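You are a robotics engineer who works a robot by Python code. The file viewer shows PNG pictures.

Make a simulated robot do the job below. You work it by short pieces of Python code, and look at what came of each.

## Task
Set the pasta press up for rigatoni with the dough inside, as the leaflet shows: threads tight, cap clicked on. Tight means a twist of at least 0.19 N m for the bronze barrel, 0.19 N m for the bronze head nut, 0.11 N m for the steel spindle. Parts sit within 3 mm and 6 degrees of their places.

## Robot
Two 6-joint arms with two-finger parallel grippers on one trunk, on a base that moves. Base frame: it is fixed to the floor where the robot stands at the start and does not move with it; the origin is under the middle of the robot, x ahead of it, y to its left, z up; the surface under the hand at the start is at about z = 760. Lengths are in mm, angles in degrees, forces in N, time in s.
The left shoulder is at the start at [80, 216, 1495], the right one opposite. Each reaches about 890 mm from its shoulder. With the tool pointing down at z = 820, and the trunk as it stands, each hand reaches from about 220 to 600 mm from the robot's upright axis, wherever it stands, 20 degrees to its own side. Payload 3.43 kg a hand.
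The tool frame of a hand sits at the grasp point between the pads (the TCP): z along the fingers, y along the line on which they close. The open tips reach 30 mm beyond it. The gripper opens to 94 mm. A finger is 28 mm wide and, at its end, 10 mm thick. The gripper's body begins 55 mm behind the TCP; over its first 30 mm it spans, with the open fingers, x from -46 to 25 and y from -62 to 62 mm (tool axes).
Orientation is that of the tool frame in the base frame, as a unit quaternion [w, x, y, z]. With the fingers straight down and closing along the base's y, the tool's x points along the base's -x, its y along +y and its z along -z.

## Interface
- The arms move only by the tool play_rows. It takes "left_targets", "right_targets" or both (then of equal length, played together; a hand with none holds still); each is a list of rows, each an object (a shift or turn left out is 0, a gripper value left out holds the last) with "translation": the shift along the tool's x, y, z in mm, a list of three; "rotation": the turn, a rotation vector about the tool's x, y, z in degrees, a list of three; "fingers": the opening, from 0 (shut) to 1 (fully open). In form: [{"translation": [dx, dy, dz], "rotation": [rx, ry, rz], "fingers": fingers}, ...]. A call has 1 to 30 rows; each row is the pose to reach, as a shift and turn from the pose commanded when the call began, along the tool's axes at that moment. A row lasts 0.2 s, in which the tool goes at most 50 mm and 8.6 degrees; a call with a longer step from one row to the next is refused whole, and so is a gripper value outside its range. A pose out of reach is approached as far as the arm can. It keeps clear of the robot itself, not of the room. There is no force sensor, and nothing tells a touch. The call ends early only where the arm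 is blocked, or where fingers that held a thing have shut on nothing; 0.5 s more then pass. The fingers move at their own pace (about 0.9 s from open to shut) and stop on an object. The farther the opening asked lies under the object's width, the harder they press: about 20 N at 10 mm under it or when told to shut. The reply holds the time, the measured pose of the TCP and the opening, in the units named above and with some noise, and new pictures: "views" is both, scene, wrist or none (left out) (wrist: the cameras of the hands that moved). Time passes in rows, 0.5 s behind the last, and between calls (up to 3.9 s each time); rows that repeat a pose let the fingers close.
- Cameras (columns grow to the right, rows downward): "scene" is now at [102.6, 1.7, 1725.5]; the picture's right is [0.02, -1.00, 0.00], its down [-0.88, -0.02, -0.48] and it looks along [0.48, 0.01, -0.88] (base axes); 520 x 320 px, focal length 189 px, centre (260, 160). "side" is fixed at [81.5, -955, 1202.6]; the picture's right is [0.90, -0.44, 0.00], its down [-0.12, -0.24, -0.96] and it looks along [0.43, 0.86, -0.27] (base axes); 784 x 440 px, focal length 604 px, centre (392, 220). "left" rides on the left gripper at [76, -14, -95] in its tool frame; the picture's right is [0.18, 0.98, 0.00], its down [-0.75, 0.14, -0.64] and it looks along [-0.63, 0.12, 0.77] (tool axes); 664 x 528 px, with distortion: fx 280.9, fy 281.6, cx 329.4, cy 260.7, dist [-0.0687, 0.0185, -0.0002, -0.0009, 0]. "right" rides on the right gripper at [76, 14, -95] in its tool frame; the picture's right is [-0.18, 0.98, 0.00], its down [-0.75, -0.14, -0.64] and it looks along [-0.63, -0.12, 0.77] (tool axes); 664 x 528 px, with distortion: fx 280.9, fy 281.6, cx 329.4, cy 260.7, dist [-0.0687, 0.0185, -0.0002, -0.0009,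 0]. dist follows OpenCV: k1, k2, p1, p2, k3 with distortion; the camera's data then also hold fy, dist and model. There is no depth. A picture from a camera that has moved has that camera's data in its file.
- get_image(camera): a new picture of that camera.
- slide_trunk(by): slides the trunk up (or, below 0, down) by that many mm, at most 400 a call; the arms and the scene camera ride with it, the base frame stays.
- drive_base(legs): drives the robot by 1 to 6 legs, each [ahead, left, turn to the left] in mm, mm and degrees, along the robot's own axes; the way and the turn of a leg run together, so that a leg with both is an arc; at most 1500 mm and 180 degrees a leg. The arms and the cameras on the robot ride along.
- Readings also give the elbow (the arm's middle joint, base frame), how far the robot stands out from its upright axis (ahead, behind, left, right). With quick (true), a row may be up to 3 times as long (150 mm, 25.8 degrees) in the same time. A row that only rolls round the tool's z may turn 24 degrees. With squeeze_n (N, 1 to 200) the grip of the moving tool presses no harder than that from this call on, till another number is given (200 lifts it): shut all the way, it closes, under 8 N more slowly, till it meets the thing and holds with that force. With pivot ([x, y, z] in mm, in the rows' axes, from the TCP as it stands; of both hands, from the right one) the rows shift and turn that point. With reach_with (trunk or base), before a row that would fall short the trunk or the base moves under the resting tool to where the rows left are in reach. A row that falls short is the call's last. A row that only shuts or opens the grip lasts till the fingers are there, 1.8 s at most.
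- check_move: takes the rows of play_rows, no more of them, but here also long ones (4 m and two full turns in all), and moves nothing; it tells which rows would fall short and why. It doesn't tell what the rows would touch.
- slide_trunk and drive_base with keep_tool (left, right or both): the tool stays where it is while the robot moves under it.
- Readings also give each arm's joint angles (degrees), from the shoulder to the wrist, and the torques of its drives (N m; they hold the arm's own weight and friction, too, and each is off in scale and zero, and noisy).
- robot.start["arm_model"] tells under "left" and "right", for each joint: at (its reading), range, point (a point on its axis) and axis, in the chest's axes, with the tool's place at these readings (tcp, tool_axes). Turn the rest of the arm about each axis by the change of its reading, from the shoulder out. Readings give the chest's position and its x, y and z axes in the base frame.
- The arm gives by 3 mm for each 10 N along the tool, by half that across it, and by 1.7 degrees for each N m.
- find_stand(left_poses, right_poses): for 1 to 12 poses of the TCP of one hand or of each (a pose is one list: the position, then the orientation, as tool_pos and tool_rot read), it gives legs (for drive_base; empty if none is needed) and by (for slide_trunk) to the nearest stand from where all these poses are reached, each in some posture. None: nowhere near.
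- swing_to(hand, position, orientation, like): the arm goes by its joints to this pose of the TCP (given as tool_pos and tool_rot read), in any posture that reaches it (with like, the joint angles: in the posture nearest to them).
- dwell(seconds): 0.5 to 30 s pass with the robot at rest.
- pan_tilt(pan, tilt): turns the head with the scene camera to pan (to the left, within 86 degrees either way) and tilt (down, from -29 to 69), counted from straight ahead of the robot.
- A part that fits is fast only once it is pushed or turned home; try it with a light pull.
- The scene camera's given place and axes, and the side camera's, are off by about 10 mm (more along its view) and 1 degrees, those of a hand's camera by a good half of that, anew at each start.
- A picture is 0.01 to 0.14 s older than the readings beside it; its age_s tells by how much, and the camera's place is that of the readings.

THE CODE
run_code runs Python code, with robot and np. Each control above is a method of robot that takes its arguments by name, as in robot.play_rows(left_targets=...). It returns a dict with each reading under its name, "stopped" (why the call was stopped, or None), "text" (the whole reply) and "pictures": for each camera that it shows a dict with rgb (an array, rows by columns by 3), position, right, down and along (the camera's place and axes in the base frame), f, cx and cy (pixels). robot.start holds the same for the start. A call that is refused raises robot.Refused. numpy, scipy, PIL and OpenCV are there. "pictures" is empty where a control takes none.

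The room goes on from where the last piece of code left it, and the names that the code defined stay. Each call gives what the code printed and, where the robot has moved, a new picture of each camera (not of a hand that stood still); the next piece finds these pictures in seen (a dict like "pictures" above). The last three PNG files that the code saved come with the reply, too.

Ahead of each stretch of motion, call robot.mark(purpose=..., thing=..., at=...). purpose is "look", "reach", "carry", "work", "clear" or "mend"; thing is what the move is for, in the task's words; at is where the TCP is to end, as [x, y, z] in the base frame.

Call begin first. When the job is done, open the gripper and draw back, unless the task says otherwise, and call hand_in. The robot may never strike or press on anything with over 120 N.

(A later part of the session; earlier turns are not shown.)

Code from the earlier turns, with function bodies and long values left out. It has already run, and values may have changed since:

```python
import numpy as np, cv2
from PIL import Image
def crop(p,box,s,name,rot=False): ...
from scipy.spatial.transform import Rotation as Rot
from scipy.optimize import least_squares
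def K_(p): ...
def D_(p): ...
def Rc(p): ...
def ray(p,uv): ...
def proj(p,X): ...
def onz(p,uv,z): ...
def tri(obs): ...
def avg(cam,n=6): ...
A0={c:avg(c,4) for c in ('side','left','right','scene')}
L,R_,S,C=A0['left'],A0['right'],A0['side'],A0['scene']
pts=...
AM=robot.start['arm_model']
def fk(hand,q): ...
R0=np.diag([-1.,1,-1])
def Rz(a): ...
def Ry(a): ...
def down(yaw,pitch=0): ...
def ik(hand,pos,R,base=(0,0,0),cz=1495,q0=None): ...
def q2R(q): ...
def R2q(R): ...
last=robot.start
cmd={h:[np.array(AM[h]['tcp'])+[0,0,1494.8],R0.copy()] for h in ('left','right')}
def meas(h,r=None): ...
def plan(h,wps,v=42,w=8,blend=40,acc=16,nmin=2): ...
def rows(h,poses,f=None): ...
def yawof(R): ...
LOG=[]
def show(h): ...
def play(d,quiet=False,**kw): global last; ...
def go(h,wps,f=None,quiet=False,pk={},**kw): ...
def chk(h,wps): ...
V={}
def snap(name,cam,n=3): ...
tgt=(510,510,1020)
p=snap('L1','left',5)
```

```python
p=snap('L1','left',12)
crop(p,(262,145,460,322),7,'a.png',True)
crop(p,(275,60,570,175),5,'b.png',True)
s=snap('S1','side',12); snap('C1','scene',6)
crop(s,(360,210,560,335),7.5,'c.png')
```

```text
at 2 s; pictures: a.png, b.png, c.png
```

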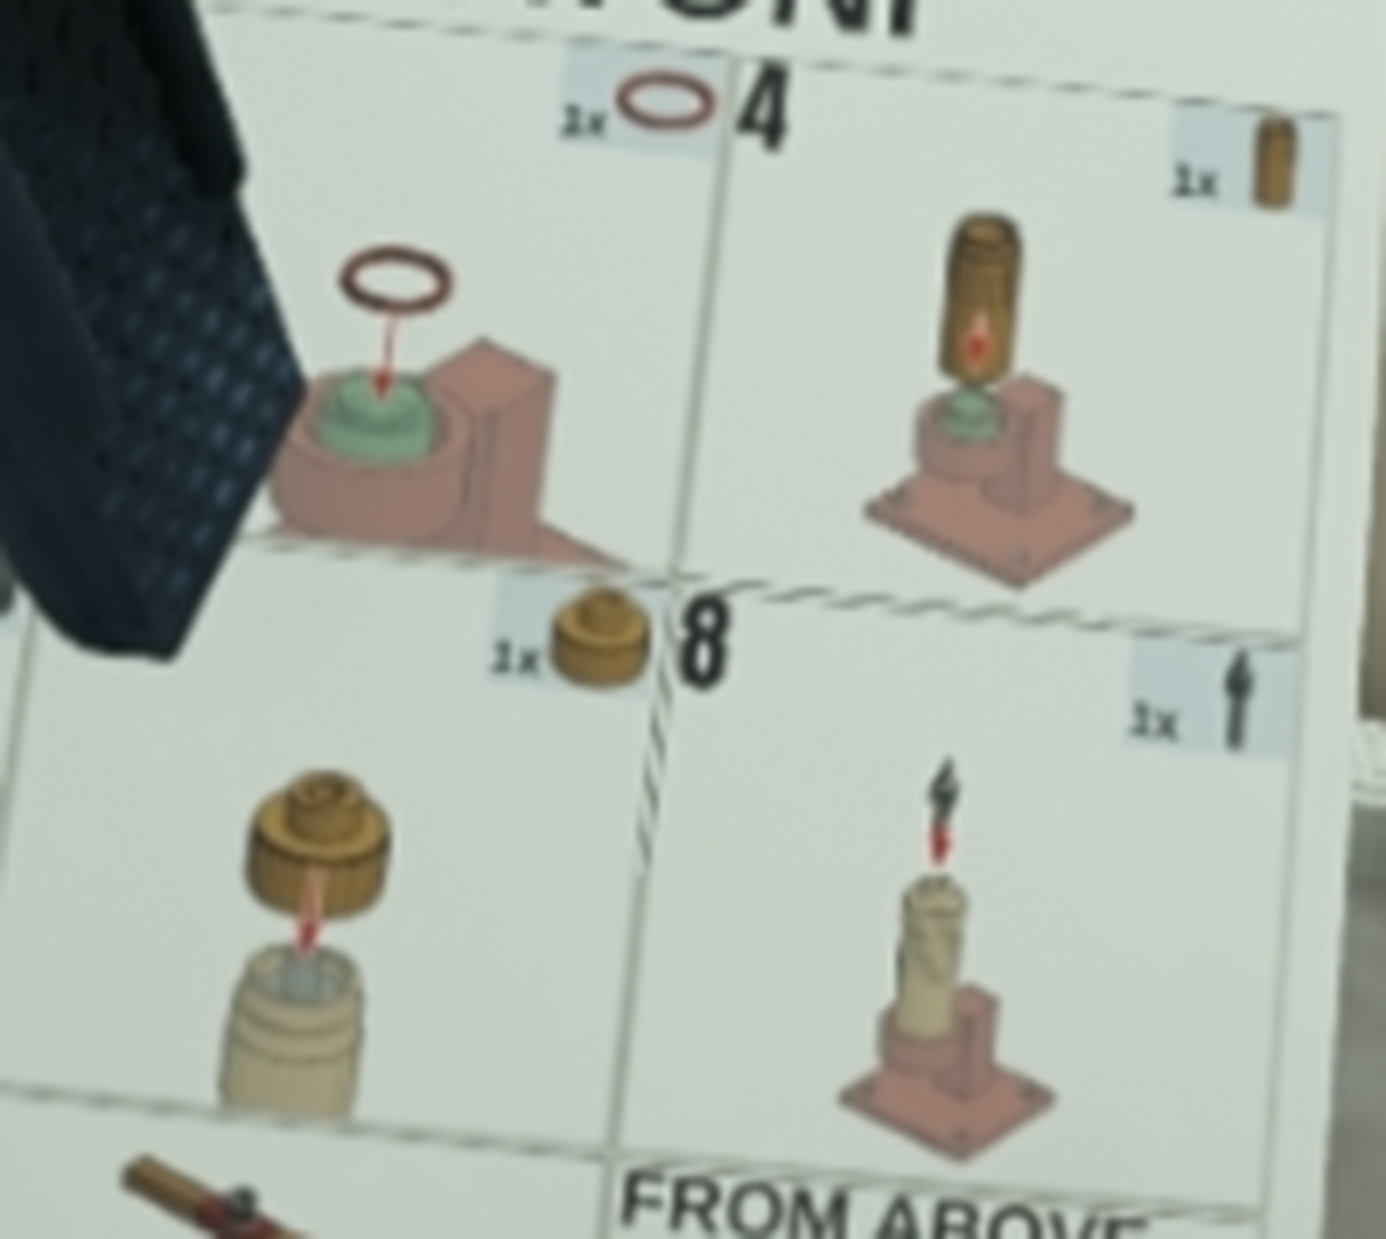

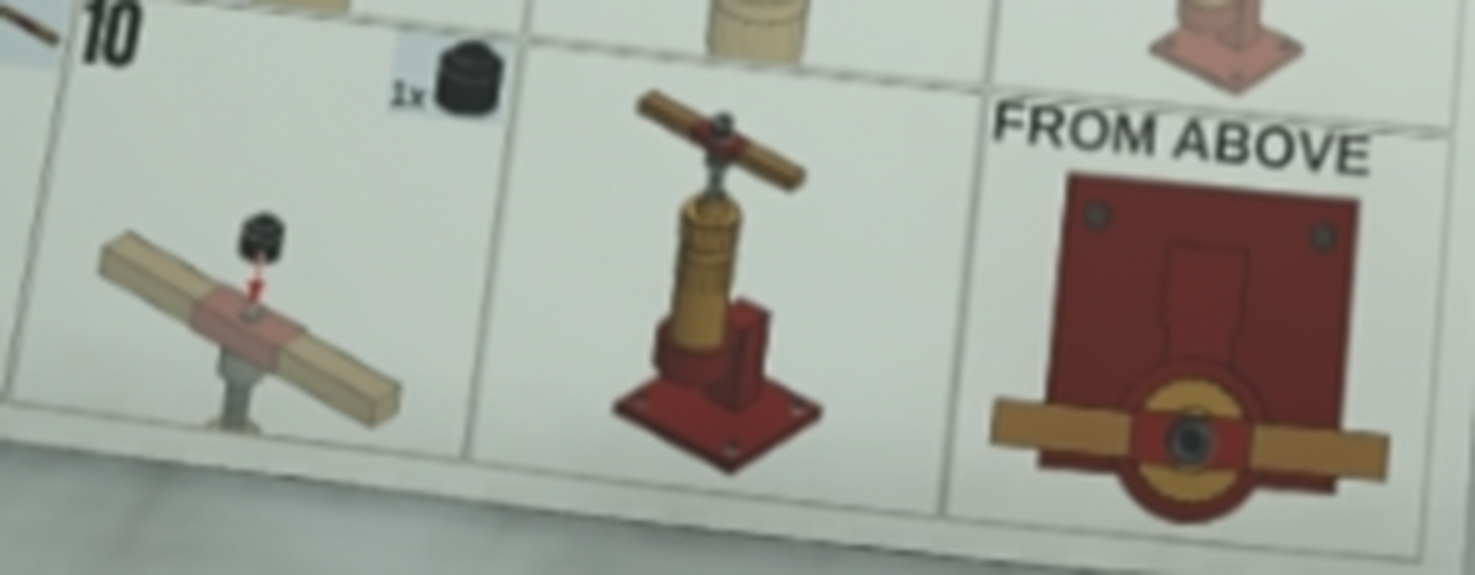

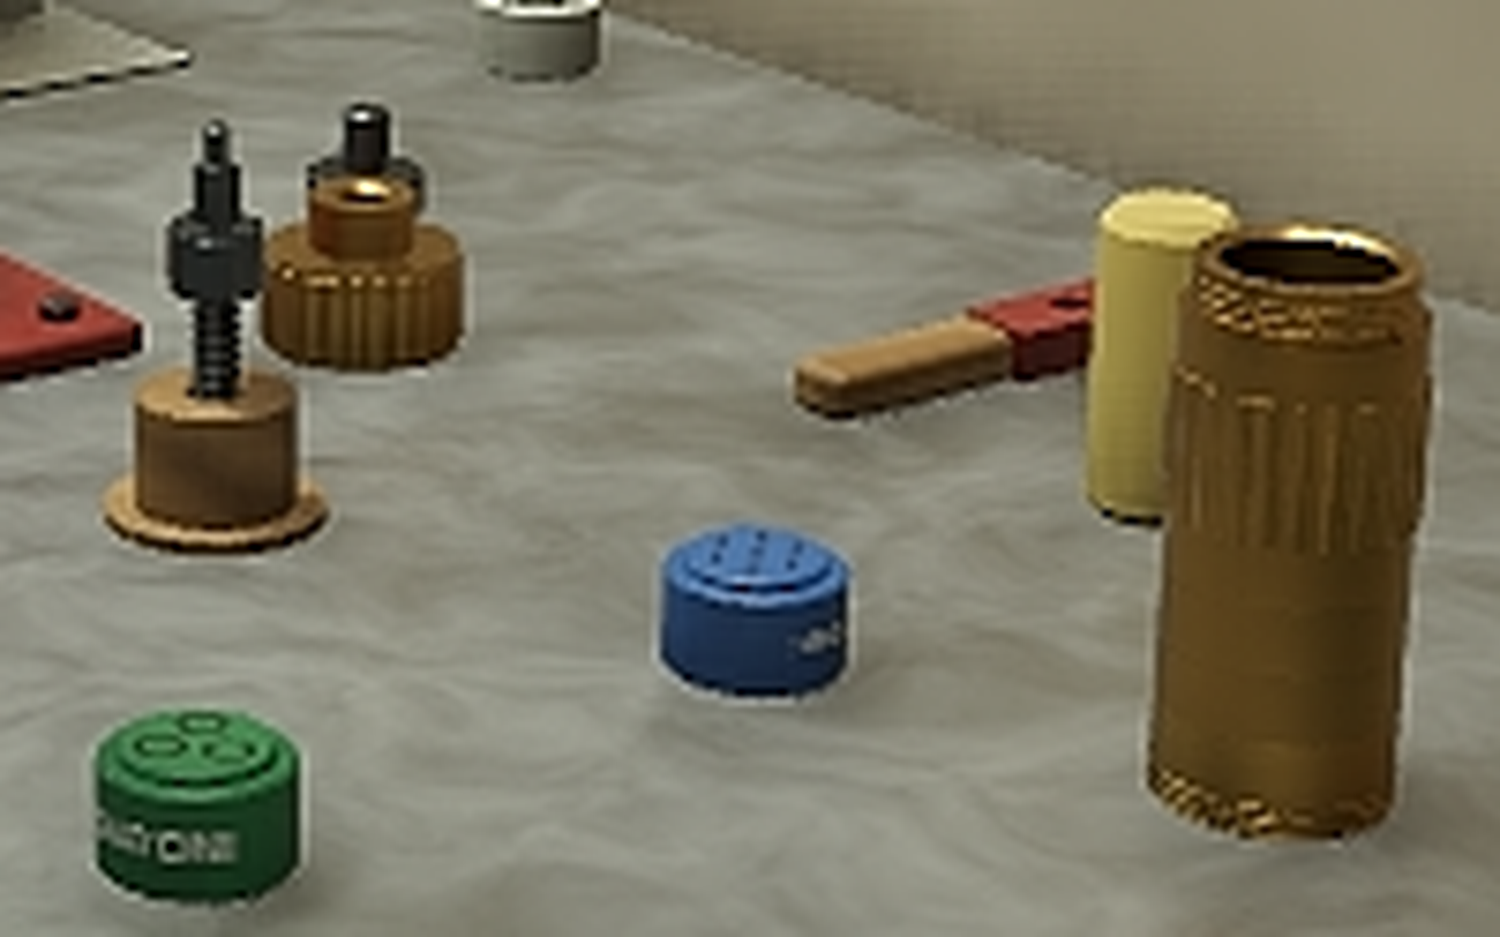

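```python
print(last['text'])
for nm in ('L0','L1','R0'):
    p=V[nm]; t,R=p['tool']; print(nm,R.T@(p['position']-t)); print((R.T@Rc(p)).round(4).tolist())
for r in (robot.start,last):
  for h in ('left','right'):
    pp,RR,_=fk(h,r[h+'_joint angles']); ca=np.array(r['chest axes']).T
    print(h,ca@pp+r['chest position'],r[h+'_tool_pos'],r[h+'_tool_rot'],r[h+'_joint angles'],np.degrees(Rot.from_matrix(ca@RR@meas(h,r)[1].T).as_rotvec()))
def rect(p,z=765,x=(330,1050),y=(-330,620),res=1.5):
    xs=np.arange(x[1],x[0],-res); ys=np.arange(y[1],y[0],-res)
    Y,X=np.meshgrid(ys,xs); W=np.stack([X,Y,np.full_like(X,z)],-1).reshape(-1,3)
    uv=fproj(p,W).reshape(X.shape+(2,)).astype(np.float32)
    return cv2.remap(p['rgb'],uv[...,0]-.5,uv[...,1]-.5,cv2.INTER_CUBIC),uv,W.reshape(X.shape+(3,))
def fproj(p,X):
    X=np.asarray(X,float); Y=(X-p['position'])@Rc(p); z=np.maximum(Y[...,2],1e-3); x=Y[...,0]/z; y=Y[...,1]/z
    k1,k2,p1,p2,_=D_(p); r2=np.minimum(x*x+y*y,1e4); g=1+k1*r2+k2*r2*r2
    xd=x*g+2*p1*x*y+p2*(r2+2*x*x); yd=y*g+p1*(r2+2*y*y)+2*p2*x*y
    return np.stack([p['f']*xd+p['cx'],p.get('fy',p['f'])*yd+p['cy']],-1)
ims=[]
for nm in ('L0','L1','R0','S1'):
    im,uv,W=rect(V[nm]); g=cv2.cvtColor(im,cv2.COLOR_RGB2GRAY).astype(np.float32)
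    hp=cv2.GaussianBlur(g,(0,0),1.2)-cv2.GaussianBlur(g,(0,0),6)
    ims.append(np.clip(128+hp*14,0,255).astype(np.uint8))
Image.fromarray(np.vstack([np.hstack(ims[:2]),np.hstack(ims[2:])])).save('a.png')
```

```text
clock: 1.8
left_tool_pos: [510.5, 511.2, 1020.7]
left_tool_rot: [0.258, -0.001, 0.966, 0.002]
left_gripper_width: 93.9
left_joint angles: [41.8, 14.2, 0.0, 90.7, 19.4, -82.0, -40.5]
left_joint torques: [0.17, 12.2, 0.27, 7.18, 0.41, 0.54, -0.03]
left_elbow: [173.1, 297.4, 1153.0]
right_tool_pos: [445.5, -115.0, 1026.4]
right_tool_rot: [0.0, 0.0, 1.0, 0.0]
right_gripper_width: 94.0
right_joint angles: [-15.3, 5.9, 0.0, 107.9, 0.0, -113.8, 15.3]
right_joint torques: [0.85, 10.82, -0.07, 7.09, -0.11, -0.11, -0.02]
right_elbow: [151.3, -194.0, 1136.2]
left joints allow a turn about the tool's z of: [130.0, -210.0]
trunk travel left (down, up): [-826.0, 14.0]
robot x, y, heading: [0.3, -4.1, -0.1]
stands out: [538.0, 332.0, 573.0, 304.0]
chest position: [0.3, -0.2, 1494.8]
chest axes: [[1.0, 0.0, -0.0002], [0.0, 1.0, -0.0002], [0.0002, 0.0002, 1.0]]
head pan, tilt: [1.3, 61.4]
L0 [ 76.7 -15.8 -94.5]
[[0.1844, -0.7531, -0.6315], [0.9828, 0.1421, 0.1175], [0.0013, -0.6424, 0.7664]]
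L1 [ 75.26 -16.62 -94.69]
[[0.185, -0.7537, -0.6307], [0.9827, 0.1418, 0.1187], [-0.0001, -0.6417, 0.7669]]
R0 [ 75.3  14.5 -95.4]
[[-0.1845, -0.7542, -0.6303], [0.9828, -0.141, -0.1189], [0.0009, -0.6414, 0.7672]]
left [ 481.62  344.12 1027.88] [482.2, 345.1, 1027.8] [0.0, 0.0, 1.0, 0.0] [17.8, 12.3, 0.0, 99.6, 0.0, -111.9, -17.8] [ 0.01  0.01 -0.  ]
right [ 445.98 -115.98 1028.15] [445.3, -115.2, 1026.7] [0.0, 0.0, 1.0, 0.0] [-15.3, 5.9, 0.0, 108.0, 0.0, -113.9, 15.3] [ 0.   -0.01 -0.  ]
left [ 511.09  510.26 1020.78] [510.5, 511.2, 1020.7] [0.258, -0.001, 0.966, 0.002] [41.8, 14.2, 0.0, 90.7, 19.4, -82.0, -40.5] [ 0.01  0.01 -0.02]
right [ 446.14 -115.83 1027.64] [445.5, -115.0, 1026.4] [0.0, 0.0, 1.0, 0.0] [-15.3, 5.9, 0.0, 107.9, 0.0, -113.8, 15.3] [-0.01 -0.01  0.  ]
at 2 s; pictures: a.png
```

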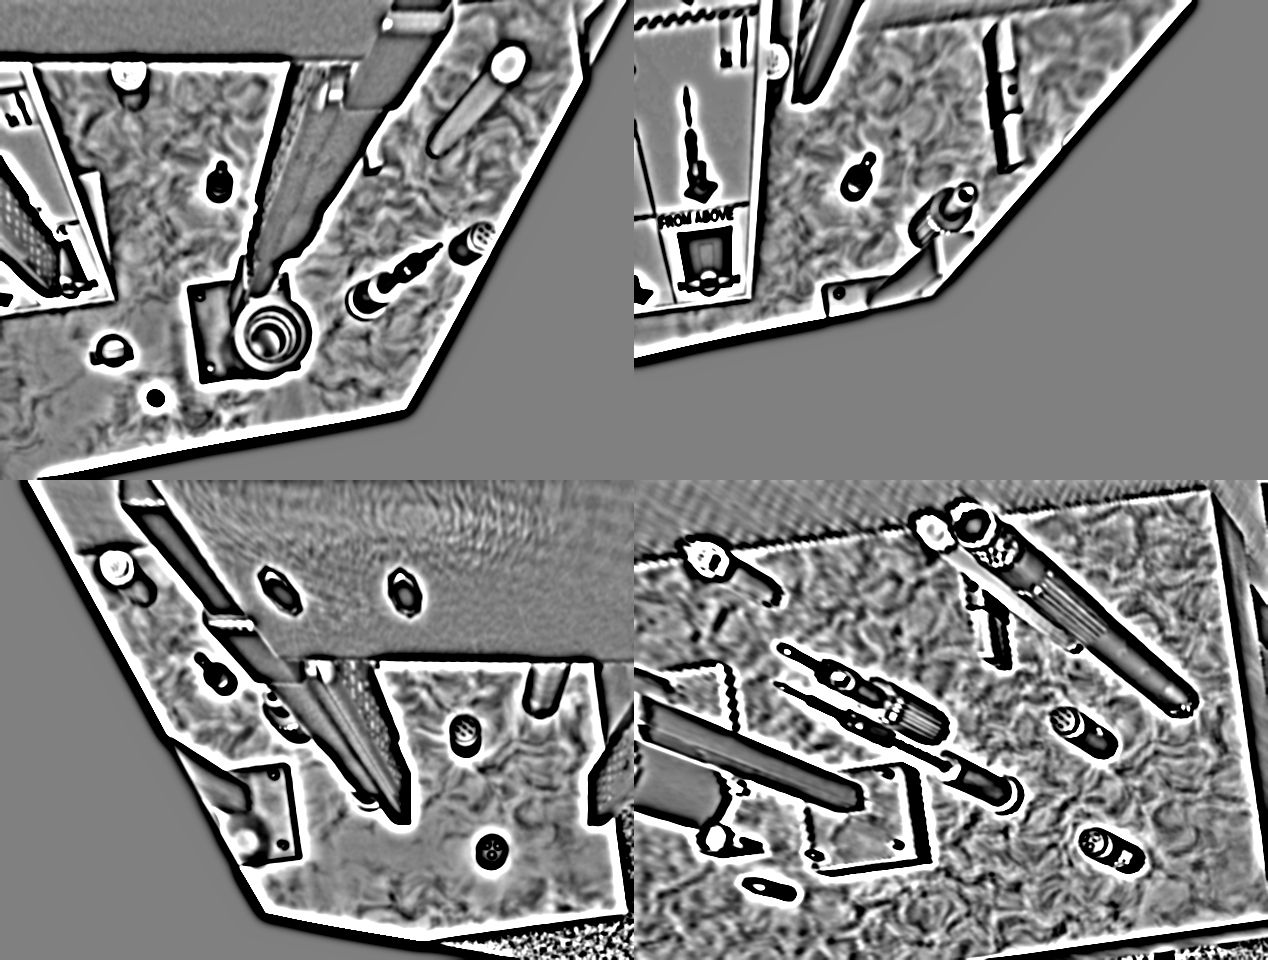

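```python
def toolfk(h,r=None):
    r=r or last
    pp,RR,_=fk(h,r[h+'_joint angles']); ca=np.array(r['chest axes']).T
    U,_,Vt=np.linalg.svd(ca@RR)
    return ca@pp+r['chest position'],U@Vt
for nm in V: V[nm]['r']={k:v for k,v in (robot.start if nm[1]=='0' else last).items() if k!='pictures'}
def snap(name,cam,n=4):
    p=avg(cam,n); p['cam']=cam; p['r']={k:v for k,v in last.items() if k!='pictures'}
    if cam in cmd: p['cmd']=(cmd[cam][0].copy(),cmd[cam][1].copy())
    V[name]=p; return p
def orth(M):
    U,_,Vt=np.linalg.svd(M); return U@Vt
NOM={'left':(np.array([76,-14.4,-95.]),orth(np.array([[0.1846,-0.7537,-0.6308],[0.9828,0.1416,0.1184],[0,-0.6418,0.7668]]))),
     'right':(np.array([76,14.4,-95.]),orth(np.array([[-0.1846,-0.7537,-0.6308],[0.9828,-0.1416,-0.1184],[0,-0.6418,0.7668]])))}
CAL={c:np.zeros(6) for c in ('left','right','side','scene')}; DV={}; ZT=[765.]
def vtool(nm,dv=None):
    p=V[nm]
    if 'T' not in p:
        t,R=toolfk(p['cam'],p['r']); p['T']=(t,R)
    t,R=p['T']; dv=DV.get(nm,np.zeros(6)) if dv is None else dv
    return t+dv[:3],Rot.from_rotvec(np.radians(dv[3:])).as_matrix()@R
def cam(nm,cal=None,dv=None):
    p=V[nm]; c=p['cam']; k=CAL[c] if cal is None else cal; o=dict(p)
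    dR=Rot.from_rotvec(np.radians(k[3:])).as_matrix()
    if c in NOM:
        t,R=vtool(nm,dv); pos=t+R@(NOM[c][0]+k[:3]); M=R@NOM[c][1]@dR
    else:
        M0=orth(Rc(p)); pos=p['position']+M0@k[:3]; M=M0@dR
    o['position']=pos; o['right'],o['down'],o['along']=M.T; return o
def tmask(nm):
    p=V[nm]; im=p['rgb'].astype(np.float32); b=cv2.GaussianBlur(im,(0,0),0.8); mx=b.max(2); mn=b.min(2)
    g=b.mean(2); gr=np.hypot(cv2.Sobel(g,-1,1,0),cv2.Sobel(g,-1,0,1))/8
    m=((mx-mn)/(mx+1)<0.24)&(g>70)&(gr<5)
    m[:2]=0;m[-2:]=0;m[:,:2]=0;m[:,-2:]=0
    if p['cam'] in NOM: m[300 if p['cam']=='right' else 330:]=0
    m=m.astype(np.uint8); c=cam(nm)
    lf=np.array([[575,440,760],[515,870,760],[660,890,1055],[735,455,1055],[770,455,760],[720,890,760]],float)
    dense=np.concatenate([a+(b_-a)*np.linspace(0,1,30)[:,None] for a in lf for b_ in lf]); Y=(dense-c['position'])@Rc(c)
    ok=(Y[:,2]>0)&(np.hypot(Y[:,0],Y[:,1])<3*Y[:,2])
    if ok.sum()>3: cv2.fillConvexPoly(m,cv2.convexHull(fproj(c,dense[ok]).astype(np.int32)),0)
    return cv2.erode(m,np.ones((5,5),np.uint8))
RES=1.25
def rectv(nm):
    c=cam(nm); im,uv,W=rect(c,ZT[0],res=RES)
    m=cv2.remap(tmask(nm),uv[...,0]-.5,uv[...,1]-.5,cv2.INTER_NEAREST).astype(np.float32)
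    a=np.radians(8); X=(W[...,0]-398)*np.cos(a)+(W[...,1]+325)*np.sin(a); Y=-(W[...,0]-398)*np.sin(a)+(W[...,1]+325)*np.cos(a)
    m*=(X>25)&(X<600)&(Y>25)
    d=W-c['position']; dist=np.linalg.norm(d,axis=-1); m*=(dist/c['f']*dist/np.abs(d[...,2])<(8 if c['cam']=='side' else 4))
    g=np.log(im.astype(np.float32).mean(2)+5)
    G=lambda a,s:cv2.GaussianBlur(a*m,(0,0),s)/(cv2.GaussianBlur(m,(0,0),s)+1e-4)
    return (G(g,1.3)-G(g,6))*m,m,W,c
MT={}
def match(a,b,RV,sr=14,h=16,thr=0.7,step=22):
    A,ma,W,ca=RV[a]; B,mb,_,cb=RV[b]; out=[]
    for i in range(h+sr,A.shape[0]-h-sr,step):
        for j in range(h+sr,A.shape[1]-h-sr,step):
            wa=ma[i-h:i+h+1,j-h:j+h+1]
            if (wa*mb[i-h:i+h+1,j-h:j+h+1]).mean()<.7: continue
            T=A[i-h:i+h+1,j-h:j+h+1]; Sx=B[i-h-sr:i+h+sr+1,j-h-sr:j+h+sr+1]; Sm=mb[i-h-sr:i+h+sr+1,j-h-sr:j+h+sr+1]
            cc=lambda x,y:cv2.matchTemplate(x,y,cv2.TM_CCORR)
            n=cc(Sx,T)/np.sqrt(np.maximum(cc(Sx*Sx,wa)*cc(Sm,T*T),1e-12)); n[cc(Sm,wa)<.55*T.size]=0
            y,x=np.unravel_index(n.argmax(),n.shape)
            if n[y,x]<thr or not(0<y<2*sr and 0<x<2*sr): continue
            dy=y-sr+.5*(n[y-1,x]-n[y+1,x])/(n[y-1,x]-2*n[y,x]+n[y+1,x]); dx=x-sr+.5*(n[y,x-1]-n[y,x+1])/(n[y,x-1]-2*n[y,x]+n[y,x+1])
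            out.append(np.r_[fproj(ca,W[i,j]),fproj(cb,W[i,j]-[dy*RES,dx*RES,0]),-dy*RES,-dx*RES,n[y,x]])
    return np.array(out)
def matchall(names,new=None,**kw):
    RV={n:rectv(n) for n in names}
    for i,a in enumerate(names):
        for b in names[i+1:]:
            if new and a not in new and b not in new: continue
            m=match(a,b,RV,**kw)
            if len(m)>=3:
                nr=lambda nm,uv:np.c_[cv2.undistortPointsIter(uv.reshape(-1,1,2).copy(),K_(V[nm]),D_(V[nm]),None,None,(3,100,1e-9)).reshape(-1,2),np.ones(len(uv))]
                MT[a,b]=(nr(a,m[:,:2]),nr(b,m[:,2:4])); print(a,b,len(m),np.median(m[:,4:],0),end=' | ')
            else: MT.pop((a,b),None)
    print()
PT={}  # name -> [(view,uv)]
def ba(extra=None,verbose=True):
    hv=sorted({n for k in MT for n in k if V[n]['cam'] in NOM}|{n for o in PT.values() for n,_ in o if V[n]['cam'] in NOM})
    allv=sorted({n for k in MT for n in k}|{n for o in PT.values() for n,_ in o}); cs=list(CAL); pn=list(PT)
    x0=np.r_[np.concatenate([CAL[c] for c in cs]),ZT,np.concatenate([DV.get(n,np.zeros(6)) for n in hv]),np.ravel([tri([(cam(n),uv) for n,uv in PT[k]])[0] for k in pn])]
    def un(x): return {c:x[6*i:6*i+6] for i,c in enumerate(cs)},x[24],{n:x[25+6*i:31+6*i] for i,n in enumerate(hv)},x[25+6*len(hv):].reshape(-1,3)
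    rob=lambda r:np.sign(r)*np.sqrt(4*np.log1p(r*r/4))
    def f(x,rep=False):
        cal,zt,dv,Xs=un(x); cm={n:cam(n,cal[V[n]['cam']],dv.get(n)) for n in allv}; o=[]
        for (a,b),(na,nb) in MT.items():
            Ps=[];sg=0.25**2
            for n,nn in ((a,na),(b,nb)):
                d=nn@Rc(cm[n]).T; t=(zt-cm[n]['position'][2])/d[:,2]; Ps.append(cm[n]['position']+d*t[:,None])
                dist=t*np.linalg.norm(d,axis=1); sg=sg+(0.2*dist/cm[n]['f']*dist/abs(zt-cm[n]['position'][2]))**2
            e=(Ps[0]-Ps[1])[:,:2]; o.append(rob((e/np.sqrt(sg)[:,None]).ravel()))
            if rep: print(a,b,len(e),'%.2f'%np.median(np.linalg.norm(e,axis=1)),end=' | ')
        for k,X in zip(pn,Xs):
            e=np.array([fproj(cm[n],X)-uv for n,uv in PT[k]]); o.append(rob(e.ravel()/.6))
            if rep: print('\n',k,X,np.abs(e).max().round(1),end='')
        for c in cs: o.append(cal[c]/([4,4,4,.6,.6,.6] if c in NOM else [8,8,15,1,1,1]))
        for n in hv: o.append(dv[n]/[.35,.35,.35,.05,.05,.05])
        o.append([(zt-762)/10])
        if extra: o.append(extra(cal,zt,cm))
        return np.concatenate(o)
    s=least_squares(f,x0,x_scale='jac',max_nfev=40); cal,zt,dv,Xs=un(s.x); CAL.update(cal); ZT[0]=zt; DV.update(dv)
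    sd=np.sqrt(np.diag(np.linalg.pinv(s.jac.T@s.jac)))
    if verbose: f(s.x,True)
    print()
    for i,c in enumerate(cs): print(c,CAL[c],'+-',sd[6*i:6*i+6])
    print('zt',zt,sd[24])
nmof={id(L):'L0',id(R_):'R0',id(S):'S1',id(C):'C0'}
for k,v in pts.items():
    if k not in('leafBR','handle','socket'): PT[k]=[(nmof[id(p)],np.array(uv,float)) for p,uv in v]
PT['FL']=[('L0',(297.3,205.3)),('L1',(152,37.5)),('C0',(207.4,161.4))]
PT['leafBR']=[('L0',(384.3,216)),('L1',(664-1158/3,380-974/3))]
PT['pistontop'].append(('L1',(172.5,157)))
ba()
matchall(['L0','L1','R0','S1']); ba()
```

```text
NL [490.6  306.16 774.54] 0.2
 NR [506.19 190.18 773.85] 0.6
 FR [610.56 204.59 773.74] 0.3
 pistontop [760.54 291.47 791.46] 0.4
 whitetop [901.16 419.97 785.9 ] 0.3
 bluetop [668.15 -79.88 784.68] 0.5
 greentop [ 495.82 -119.06  783.52] 0.3
 spindletop [594.15  67.73 867.26] 0.2
 captop [446.99 388.16 773.7 ] 0.4
 ring [514.46 449.63 775.07] 0.1
 doughtop [824.16 -38.48 839.87] 0.3
 nuttop [697.68 179.62 802.6 ] 0.6
 leafBL [539.81 868.57 767.59] 0.3
 FL [596.19 320.67 772.93] 0.4
 leafBR [593.97 447.57 766.47] 0.2
left [ 4.12 -0.4  -0.83  0.33 -0.02  0.31] +- [3.   3.4  1.9  0.41 0.32 0.26]
right [-1.03 -0.54 -2.16 -0.48 -0.1  -0.  ] +- [2.92 3.3  2.8  0.44 0.33 0.28]
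side [ 0.63  4.33  1.15 -0.01  0.6  -0.01] +- [5.36 6.09 9.05 0.27 0.28 0.49]
scene [-4.66 -0.8  11.48 -0.5  -0.42  0.37] +- [6.53 6.82 6.69 0.41 0.38 0.31]
zt 762.0 9.999999999999844
L0 L1 38 [-0.51  1.96  0.97] | L0 R0 32 [-0.84 -4.36  0.96] | L0 S1 18 [ -4.92 -14.98   0.92] | L1 R0 8 [ 0.34 -5.8   0.97] | R0 S1 34 [ -4.95 -12.34   0.93] | 
L0 L1 38 0.36 | L0 R0 32 0.31 | L0 S1 18 0.29 | L1 R0 8 0.38 | R0 S1 34 0.36 | 
 NL [488.25 305.24 776.07] 0.1
 NR [503.69 187.6  776.68] 0.6
 FR [608.47 204.1  774.96] 0.6
 pistontop [757.27 291.3  792.59] 0.4
 whitetop [896.9  420.1  786.64] 0.3
 bluetop [667.15 -79.64 786.9 ] 1.4
 greentop [ 495.04 -119.72  787.71] 0.3
 spindletop [592.49  68.44 869.46] 0.1
 captop [444.49 386.87 774.86] 0.5
 ring [511.55 448.36 775.92] 0.0
 doughtop [822.64 -37.03 842.24] 0.3
 nuttop [694.58 178.58 805.11] 0.6
 leafBL [535.66 867.22 765.88] 0.2
 FL [593.26 320.04 774.31] 0.4
 leafBR [590.6  446.45 767.52] 0.1
left [ 5.52 -0.21 -1.32  0.52 -0.06  0.01] +- [1.64 2.96 1.33 0.13 0.14 0.16]
right [-0.89 -1.   -3.47 -0.53 -0.02 -0.36] +- [1.92 2.9  1.72 0.15 0.17 0.16]
side [ 3.39 -4.5   1.76 -0.31  0.41 -0.22] +- [4.   2.46 6.24 0.06 0.2  0.07]
scene [-4.76 -1.21 11.37 -0.54 -0.4   0.07] +- [6.21 6.77 5.72 0.37 0.35 0.26]
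zt 759.8849136346632 2.1513851575674137
at 2 s; pictures: none, as the robot has not moved
```

```python
robot.mark(purpose='reach',thing='green rigatoni die',at=[495,-120,807])
go('right',[((495,-120,860),down(45))],f=66)
p=snap('R1','right'); snap('S2','side')
matchall(['L0','L1','R0','S1','R1'],sr=8); ba(verbose=False)
crop(p,(200,80,480,330),4,'a.png')
```

```text
right t 3.9 pos [ 495.2 -119.9  859.3] err [ 0.2  0.1 -0.7] rot err [-0.19  0.17 -0.08] yaw 44.9 w 66.2 
   q [-13.1, 13.3, 0.0, 67.7, -0.2, -81.2, -31.8] tq [1.26, 12.25, -0.16, 7.49, -0.06, -0.14, -0.01] chest [0.3, -0.4, 1494.8]  
L0 L1 40 [ 0.03 -0.01  0.98] | L0 R0 34 [ 0.02 -0.03  0.96] | L0 S1 24 [-0.19 -0.    0.92] | L0 R1 11 [-2.34 -1.94  0.93] | L1 R0 8 [ 0.21 -0.1   0.97] | R0 S1 38 [ 0.01 -0.08  0.93] | R0 R1 51 [-1.96 -2.07  0.92] | S1 R1 33 [-2.11 -1.58  0.9 ] | 

left [ 4.72 -2.15 -1.02  0.49 -0.11 -0.02] +- [1.23 1.41 1.27 0.11 0.12 0.14]
right [-2.53 -3.35 -4.51 -0.46 -0.09 -0.4 ] +- [0.87 0.78 1.43 0.08 0.13 0.13]
side [ 6.71 -3.87 -0.66 -0.28  0.36 -0.23] +- [3.17 1.74 3.08 0.05 0.17 0.05]
scene [-4.83 -1.5  11.33 -0.49 -0.27  0.03] +- [6.09 6.76 5.28 0.36 0.33 0.25]
zt 760.0282434860926 1.6024542642919728
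at 4 s; pictures: scene, right, side, a.png
```

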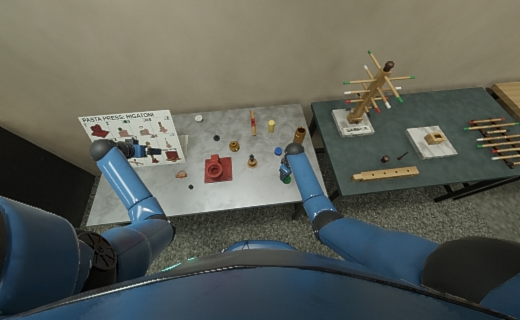

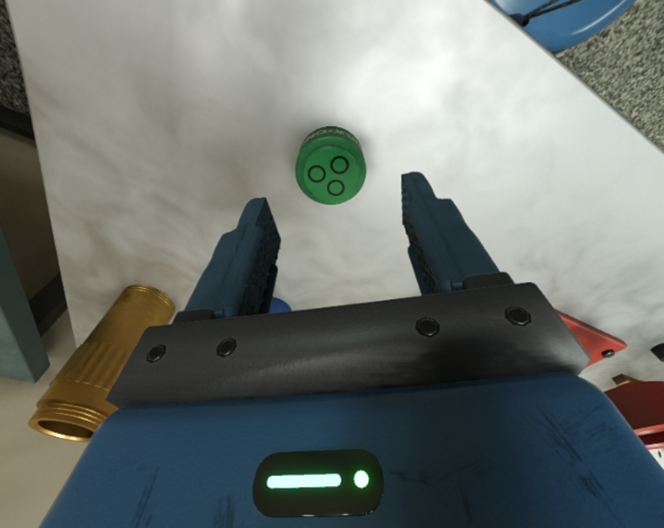

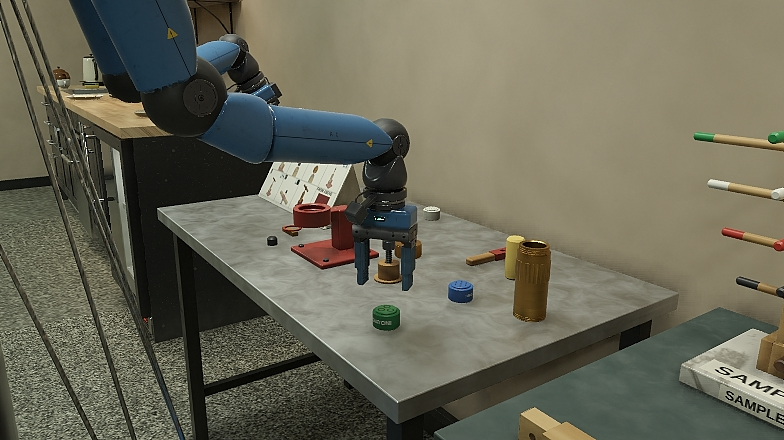

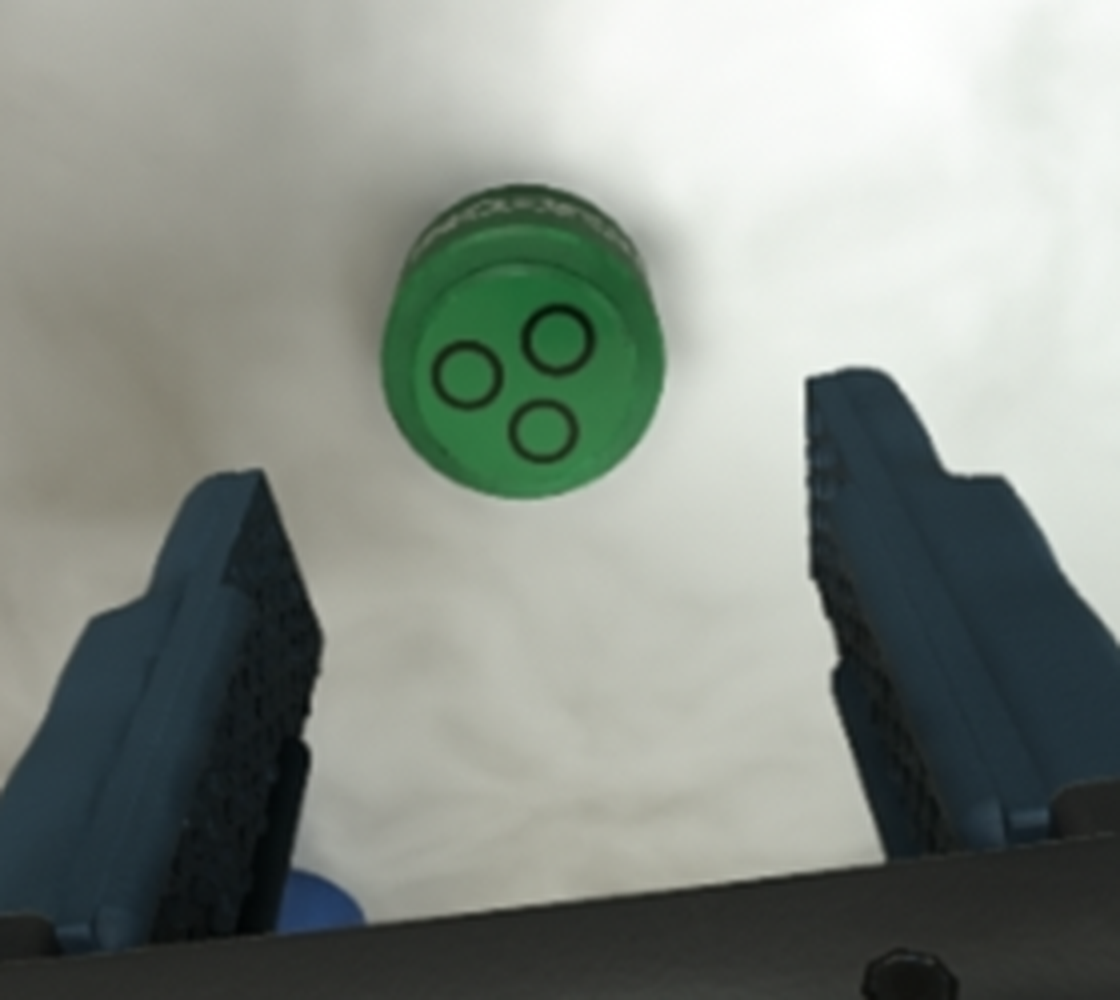

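```python
PT['d1']=[('R0',(334,151.1)),('R1',(339.5,165)),('S1',(360+158/7.5,210+745/7.5))]
PT['d2']=[('R0',(329.1,162.9)),('R1',(316.75,173.75)),('S1',(360+230/7.5,210+752/7.5))]
PT['d3']=[('R0',(341.4,161.4)),('R1',(335.75,187.75)),('S1',(360+204/7.5,210+722/7.5))]
PT.pop('bluetop');PT.pop('greentop')
matchall(['L0','L1','R0','S1','R1'],sr=4); ba()
def incam(nm):
    """camera of view nm expressed in its tool frame"""
    c=cam(nm); t,R=vtool(nm); o=dict(c); o['position']=R.T@(c['position']-t); o['right'],o['down'],o['along']=(R.T@Rc(c)).T; return o
c=incam('R1')
for uv in [(265.25,197.5),(281,240),(401.75,174.75),(402.75,223.75)]: print(onz(c,uv,30))
def circ(cx,cy,z,r,a0=0,a1=360,n=72):
    a=np.radians(np.linspace(a0,a1,n)); return np.c_[cx+r*np.cos(a),cy+r*np.sin(a),np.full(n,z)]
def over(c,curves,name,box=None,s=None,pad=25,dots=()):
    if isinstance(c,str): c=cam(c)
    U=[fproj(c,k) for k in curves]
    if box is None:
        A=np.concatenate(U); box=(int(A[:,0].min()-pad),int(A[:,1].min()-pad),int(A[:,0].max()+pad),int(A[:,1].max()+pad))
    s=s or max(1,int(1000/max(box[2]-box[0],box[3]-box[1])))
    im=np.array(Image.fromarray(c['rgb']).crop(box).resize(((box[2]-box[0])*s,(box[3]-box[1])*s),Image.BICUBIC))
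    cols=[(255,255,0),(0,255,255),(255,0,255),(255,255,255),(0,255,0),(255,128,0)]
    for i,u in enumerate(U):
        for q in (u-box[:2])*s-.5: cv2.circle(im,(int(round(q[0])),int(round(q[1]))),1,cols[i%6],-1)
    for q in dots: cv2.circle(im,tuple(int(round(a)) for a in (np.array(q)-box[:2])*s-.5),2,(255,0,0),-1)
    Image.fromarray(im).save(name); print(name,'box',box,'scale',s)
def edges(c,X,sr=3,mode=None,minc=3):
    from scipy.ndimage import map_coordinates,gaussian_filter1d
    u=fproj(c,X); t=np.gradient(u,axis=0); nn=np.c_[t[:,1],-t[:,0]]; nn/=np.linalg.norm(nn,axis=1)[:,None]
    ss=np.arange(-sr-2,sr+2.01,.1); Q=u[:,None]+nn[:,None]*ss[None,:,None]
    im=c['rgb'].astype(float); ch=[im[...,k] for k in range(3)] if mode is None else [mode(im)]
    g=np.sqrt(sum(gaussian_filter1d(map_coordinates(k,[Q[...,1]-.5,Q[...,0]-.5],order=1),5,axis=1,order=1)**2 for k in ch))*10
    g=g[:,20:-20]; k=g.argmax(1); ok=(k>0)&(k<g.shape[1]-1)&(g.max(1)>minc)
    return Q[np.arange(len(u)),k+20][ok]
def fitc(model,x0,srs=(4,2,1.5),mode=None,prior=None):
    """model(x)-> list of (camera, cx,cy,z,r,a0,a1)"""
    x=np.array(x0,float)
    for sr in srs:
        E=[edges(m[0],circ(*m[1:],n=max(8,int(abs(m[6]-m[5])/5))),sr,mode) for m in model(x)]
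        Dd=[ray(m[0],e) if len(e) else np.zeros((0,3)) for m,e in zip(model(x),E)]
        def f(x):
            o=[]
            for m,d,e in zip(model(x),Dd,E):
                if not len(e): continue
                c=m[0]; W=c['position']+d*((m[3]-c['position'][2])/d[:,2])[:,None]; v=W[:,:2]-m[1:3]; v/=np.linalg.norm(v,axis=1)[:,None]
                Pn=np.c_[np.array(m[1:3])+v*m[4],np.full(len(v),m[3])]; u=fproj(c,Pn); t=fproj(c,Pn+np.c_[-v[:,1],v[:,0],0*v[:,0]]*.05)-u; t/=np.linalg.norm(t,axis=1)[:,None]
                o.append((e-u)[:,0]*t[:,1]-(e-u)[:,1]*t[:,0])
            if prior: o.append(np.atleast_1d(prior(x)))
            return np.concatenate(o)
        s=least_squares(f,x,loss='cauchy',f_scale=.4); x=s.x
    print('fit',x,'med res %.2f'%np.median(np.abs(s.fun)),'n',[len(e) for e in E]); return x
l0=cam('L0'); s1=cam('S1')
X,_=tri([(l0,(216.5,146.7)),(s1,(312,207.9))]); print(X)
over(l0,[circ(*X,37),circ(*X,26)],'a.png'); over(s1,[circ(*X,37),circ(*X,26),circ(X[0],X[1],X[2]-35,37)],'b.png')
```

```text
L0 L1 42 [0.02 0.02 0.98] | L0 R0 28 [-0.07  0.03  0.96] | L0 S1 25 [-0.14  0.05  0.92] | L0 R1 11 [-0.13  0.12  0.93] | L1 R0 7 [-0.03 -0.1   0.98] | R0 S1 36 [-0.01 -0.03  0.94] | R0 R1 49 [ 0.01 -0.    0.91] | S1 R1 32 [0.  0.1 0.9] | 
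L0 L1 42 0.26 | L0 R0 28 0.32 | L0 S1 25 0.28 | L1 R0 7 0.27 | R0 S1 36 0.24 | L0 R1 11 0.29 | R0 R1 49 0.43 | S1 R1 32 0.31 | 
 NL [488.95 302.81 776.93] 0.1
 NR [504.68 185.37 777.38] 0.6
 FR [609.35 201.82 775.63] 0.7
 pistontop [757.87 288.9  793.29] 0.6
 whitetop [897.31 417.74 787.15] 0.3
 spindletop [593.41  66.3  870.09] 0.2
 captop [445.18 384.13 775.81] 0.5
 ring [511.94 445.41 776.97] 0.0
 doughtop [823.8  -39.22 843.16] 0.4
 nuttop [695.36 176.18 806.  ] 0.7
 leafBL [535.09 860.49 767.77] 0.2
 FL [593.88 317.64 774.92] 0.4
 leafBR [591.33 443.9  767.76] 0.1
 d1 [ 487.47 -122.07  790.64] 0.2
 d2 [ 500.7  -130.4   789.72] 0.2
 d3 [ 501.31 -115.25  790.61] 0.4
left [ 5.19 -2.21 -0.98  0.46 -0.11 -0.09] +- [1.23 1.41 1.27 0.11 0.12 0.14]
right [-2.84 -3.12 -5.13 -0.44 -0.09 -0.45] +- [0.88 0.78 1.43 0.08 0.13 0.13]
side [ 6.61 -4.91 -0.79 -0.3   0.35 -0.25] +- [3.18 1.73 3.07 0.05 0.18 0.05]
scene [-5.51 -0.01 13.96 -0.43 -0.29  0.05] +- [6.1  6.9  6.34 0.37 0.34 0.28]
zt 760.6621982300201 1.5947581242693911
[ 12.1  -34.22  30.  ]
[-15.35 -33.97  30.  ]
[12.17 35.09 30.  ]
[-16.41  35.04  30.  ]
[495.48 243.77 876.4 ]
a.png box (147, 77, 283, 213) scale 7
b.png box (268, 179, 353, 253) scale 11
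at 4 s; pictures: a.png, b.png
```

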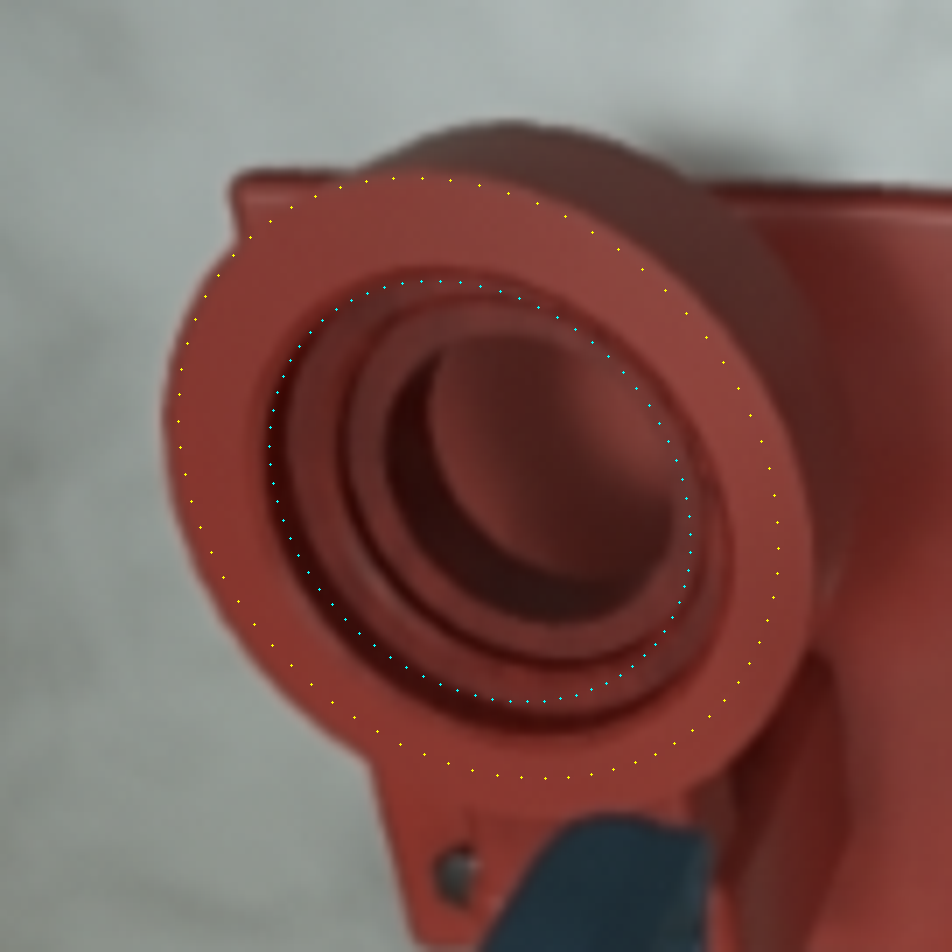

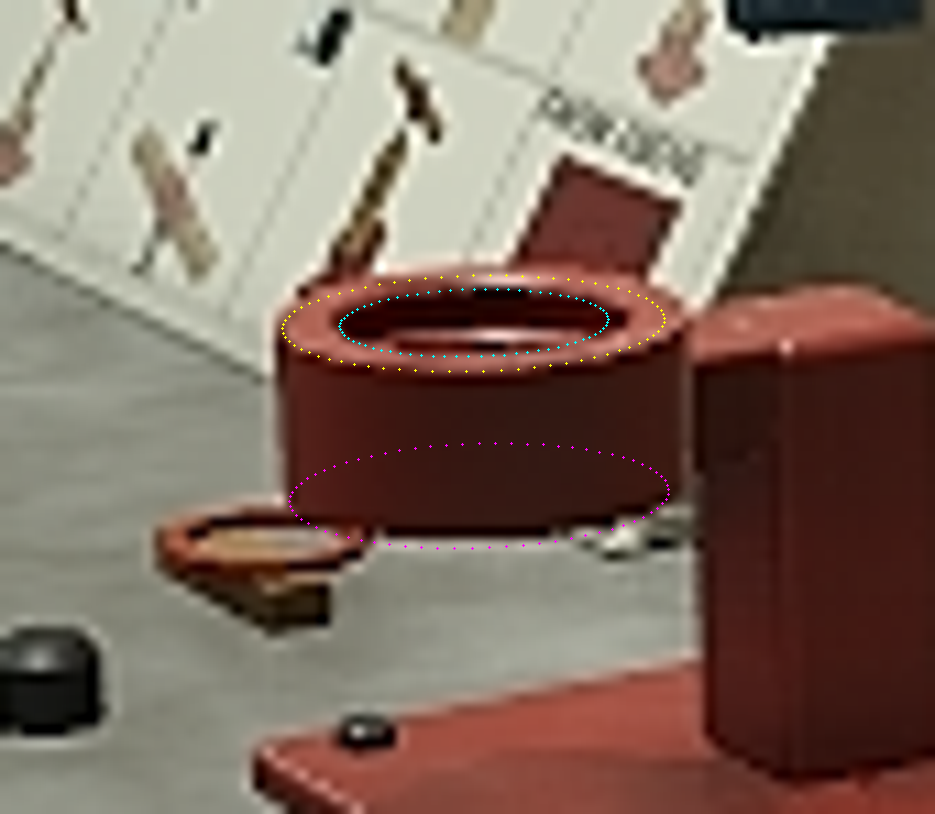

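```python
print(toolfk('right')[0],last['right_tool_pos'],V['R1']['position']-toolfk('right')[1]@NOM['right'][0],toolfk('left')[0],last['left_tool_pos'],DV)
c=incam('R0'); print(onz(c,(431.1,169.7),30),onz(c,(429.4,218),30))
xs=fitc(lambda x:[(l0,x[0],x[1],x[2],x[3],30,330),(l0,x[0],x[1],x[2],x[4],0,360),(s1,x[0],x[1],x[2],x[3],60,330),(s1,x[0],x[1],x[2],x[4],0,360)],[497,245,876.4,39.5,28.5],srs=(2,1.5,1))
cx,cy=xs[:2]
x2=fitc(lambda x:[(l0,cx,cy,x[0],x[1],0,360)],[858,19],srs=(3,2,1))
x3=fitc(lambda x:[(l0,cx,cy,x[0],x[1],160,420)],[863,23],srs=(2,1.5,1))
over(l0,[circ(*xs[:4]),circ(*xs[:3],xs[4]),circ(cx,cy,*x2),circ(cx,cy,*x3)],'a.png')
r1=cam('R1'); r0=cam('R0')
xd=fitc(lambda x:[(r1,x[0],x[1],x[2],x[3],-50,120),(r1,x[0],x[1],ZT[0]+1,x[3],160,260),(r0,x[0],x[1],x[2],x[3],-90,70),(s1,x[0],x[1],x[2],x[3],160,330),(s1,x[0],x[1],ZT[0]+.5,x[3],170,320)],[496.5,-122.5,786,21.5],srs=(3,2,1))
cv=[circ(*xd),circ(xd[0],xd[1],ZT[0],xd[3]),circ(xd[0],xd[1],790.3,17)]
over(r1,cv,'b.png');over(s1,cv,'c.png',pad=10)
```

```text
[ 495.68 -120.16  859.61] [495.2, -119.9, 859.3] [ 495.94 -119.62  858.86] [ 510.    509.58 1020.28] [509.5, 510.3, 1019.4] {'L0': array([ 0.07, -0.  ,  0.08,  0.01, -0.03, -0.01]), 'L1': array([-0.06, -0.02, -0.12, -0.02,  0.03,  0.01]), 'R0': array([-0.04, -0.07,  0.07,  0.02, -0.  ,  0.06]), 'R1': array([ 0.02,  0.08, -0.03, -0.02, -0.02, -0.06])}
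[12.42 49.21 30.  ] [-15.15  49.47  30.  ]
fit [497.82 245.07 876.74  40.25  28.09] med res 0.16 n [56, 52, 50, 57]
fit [860.88  18.94] med res 0.09 n [68]
fit [861.89  23.16] med res 0.10 n [47]
a.png box (145, 76, 288, 218) scale 6
fit [ 496.75 -122.36  785.91   22.84] med res 0.11 n [34, 20, 32, 32, 30]
b.png box (270, 100, 391, 229) scale 7
c.png box (362, 294, 409, 340) scale 21
at 4 s; pictures: a.png, b.png, c.png
```

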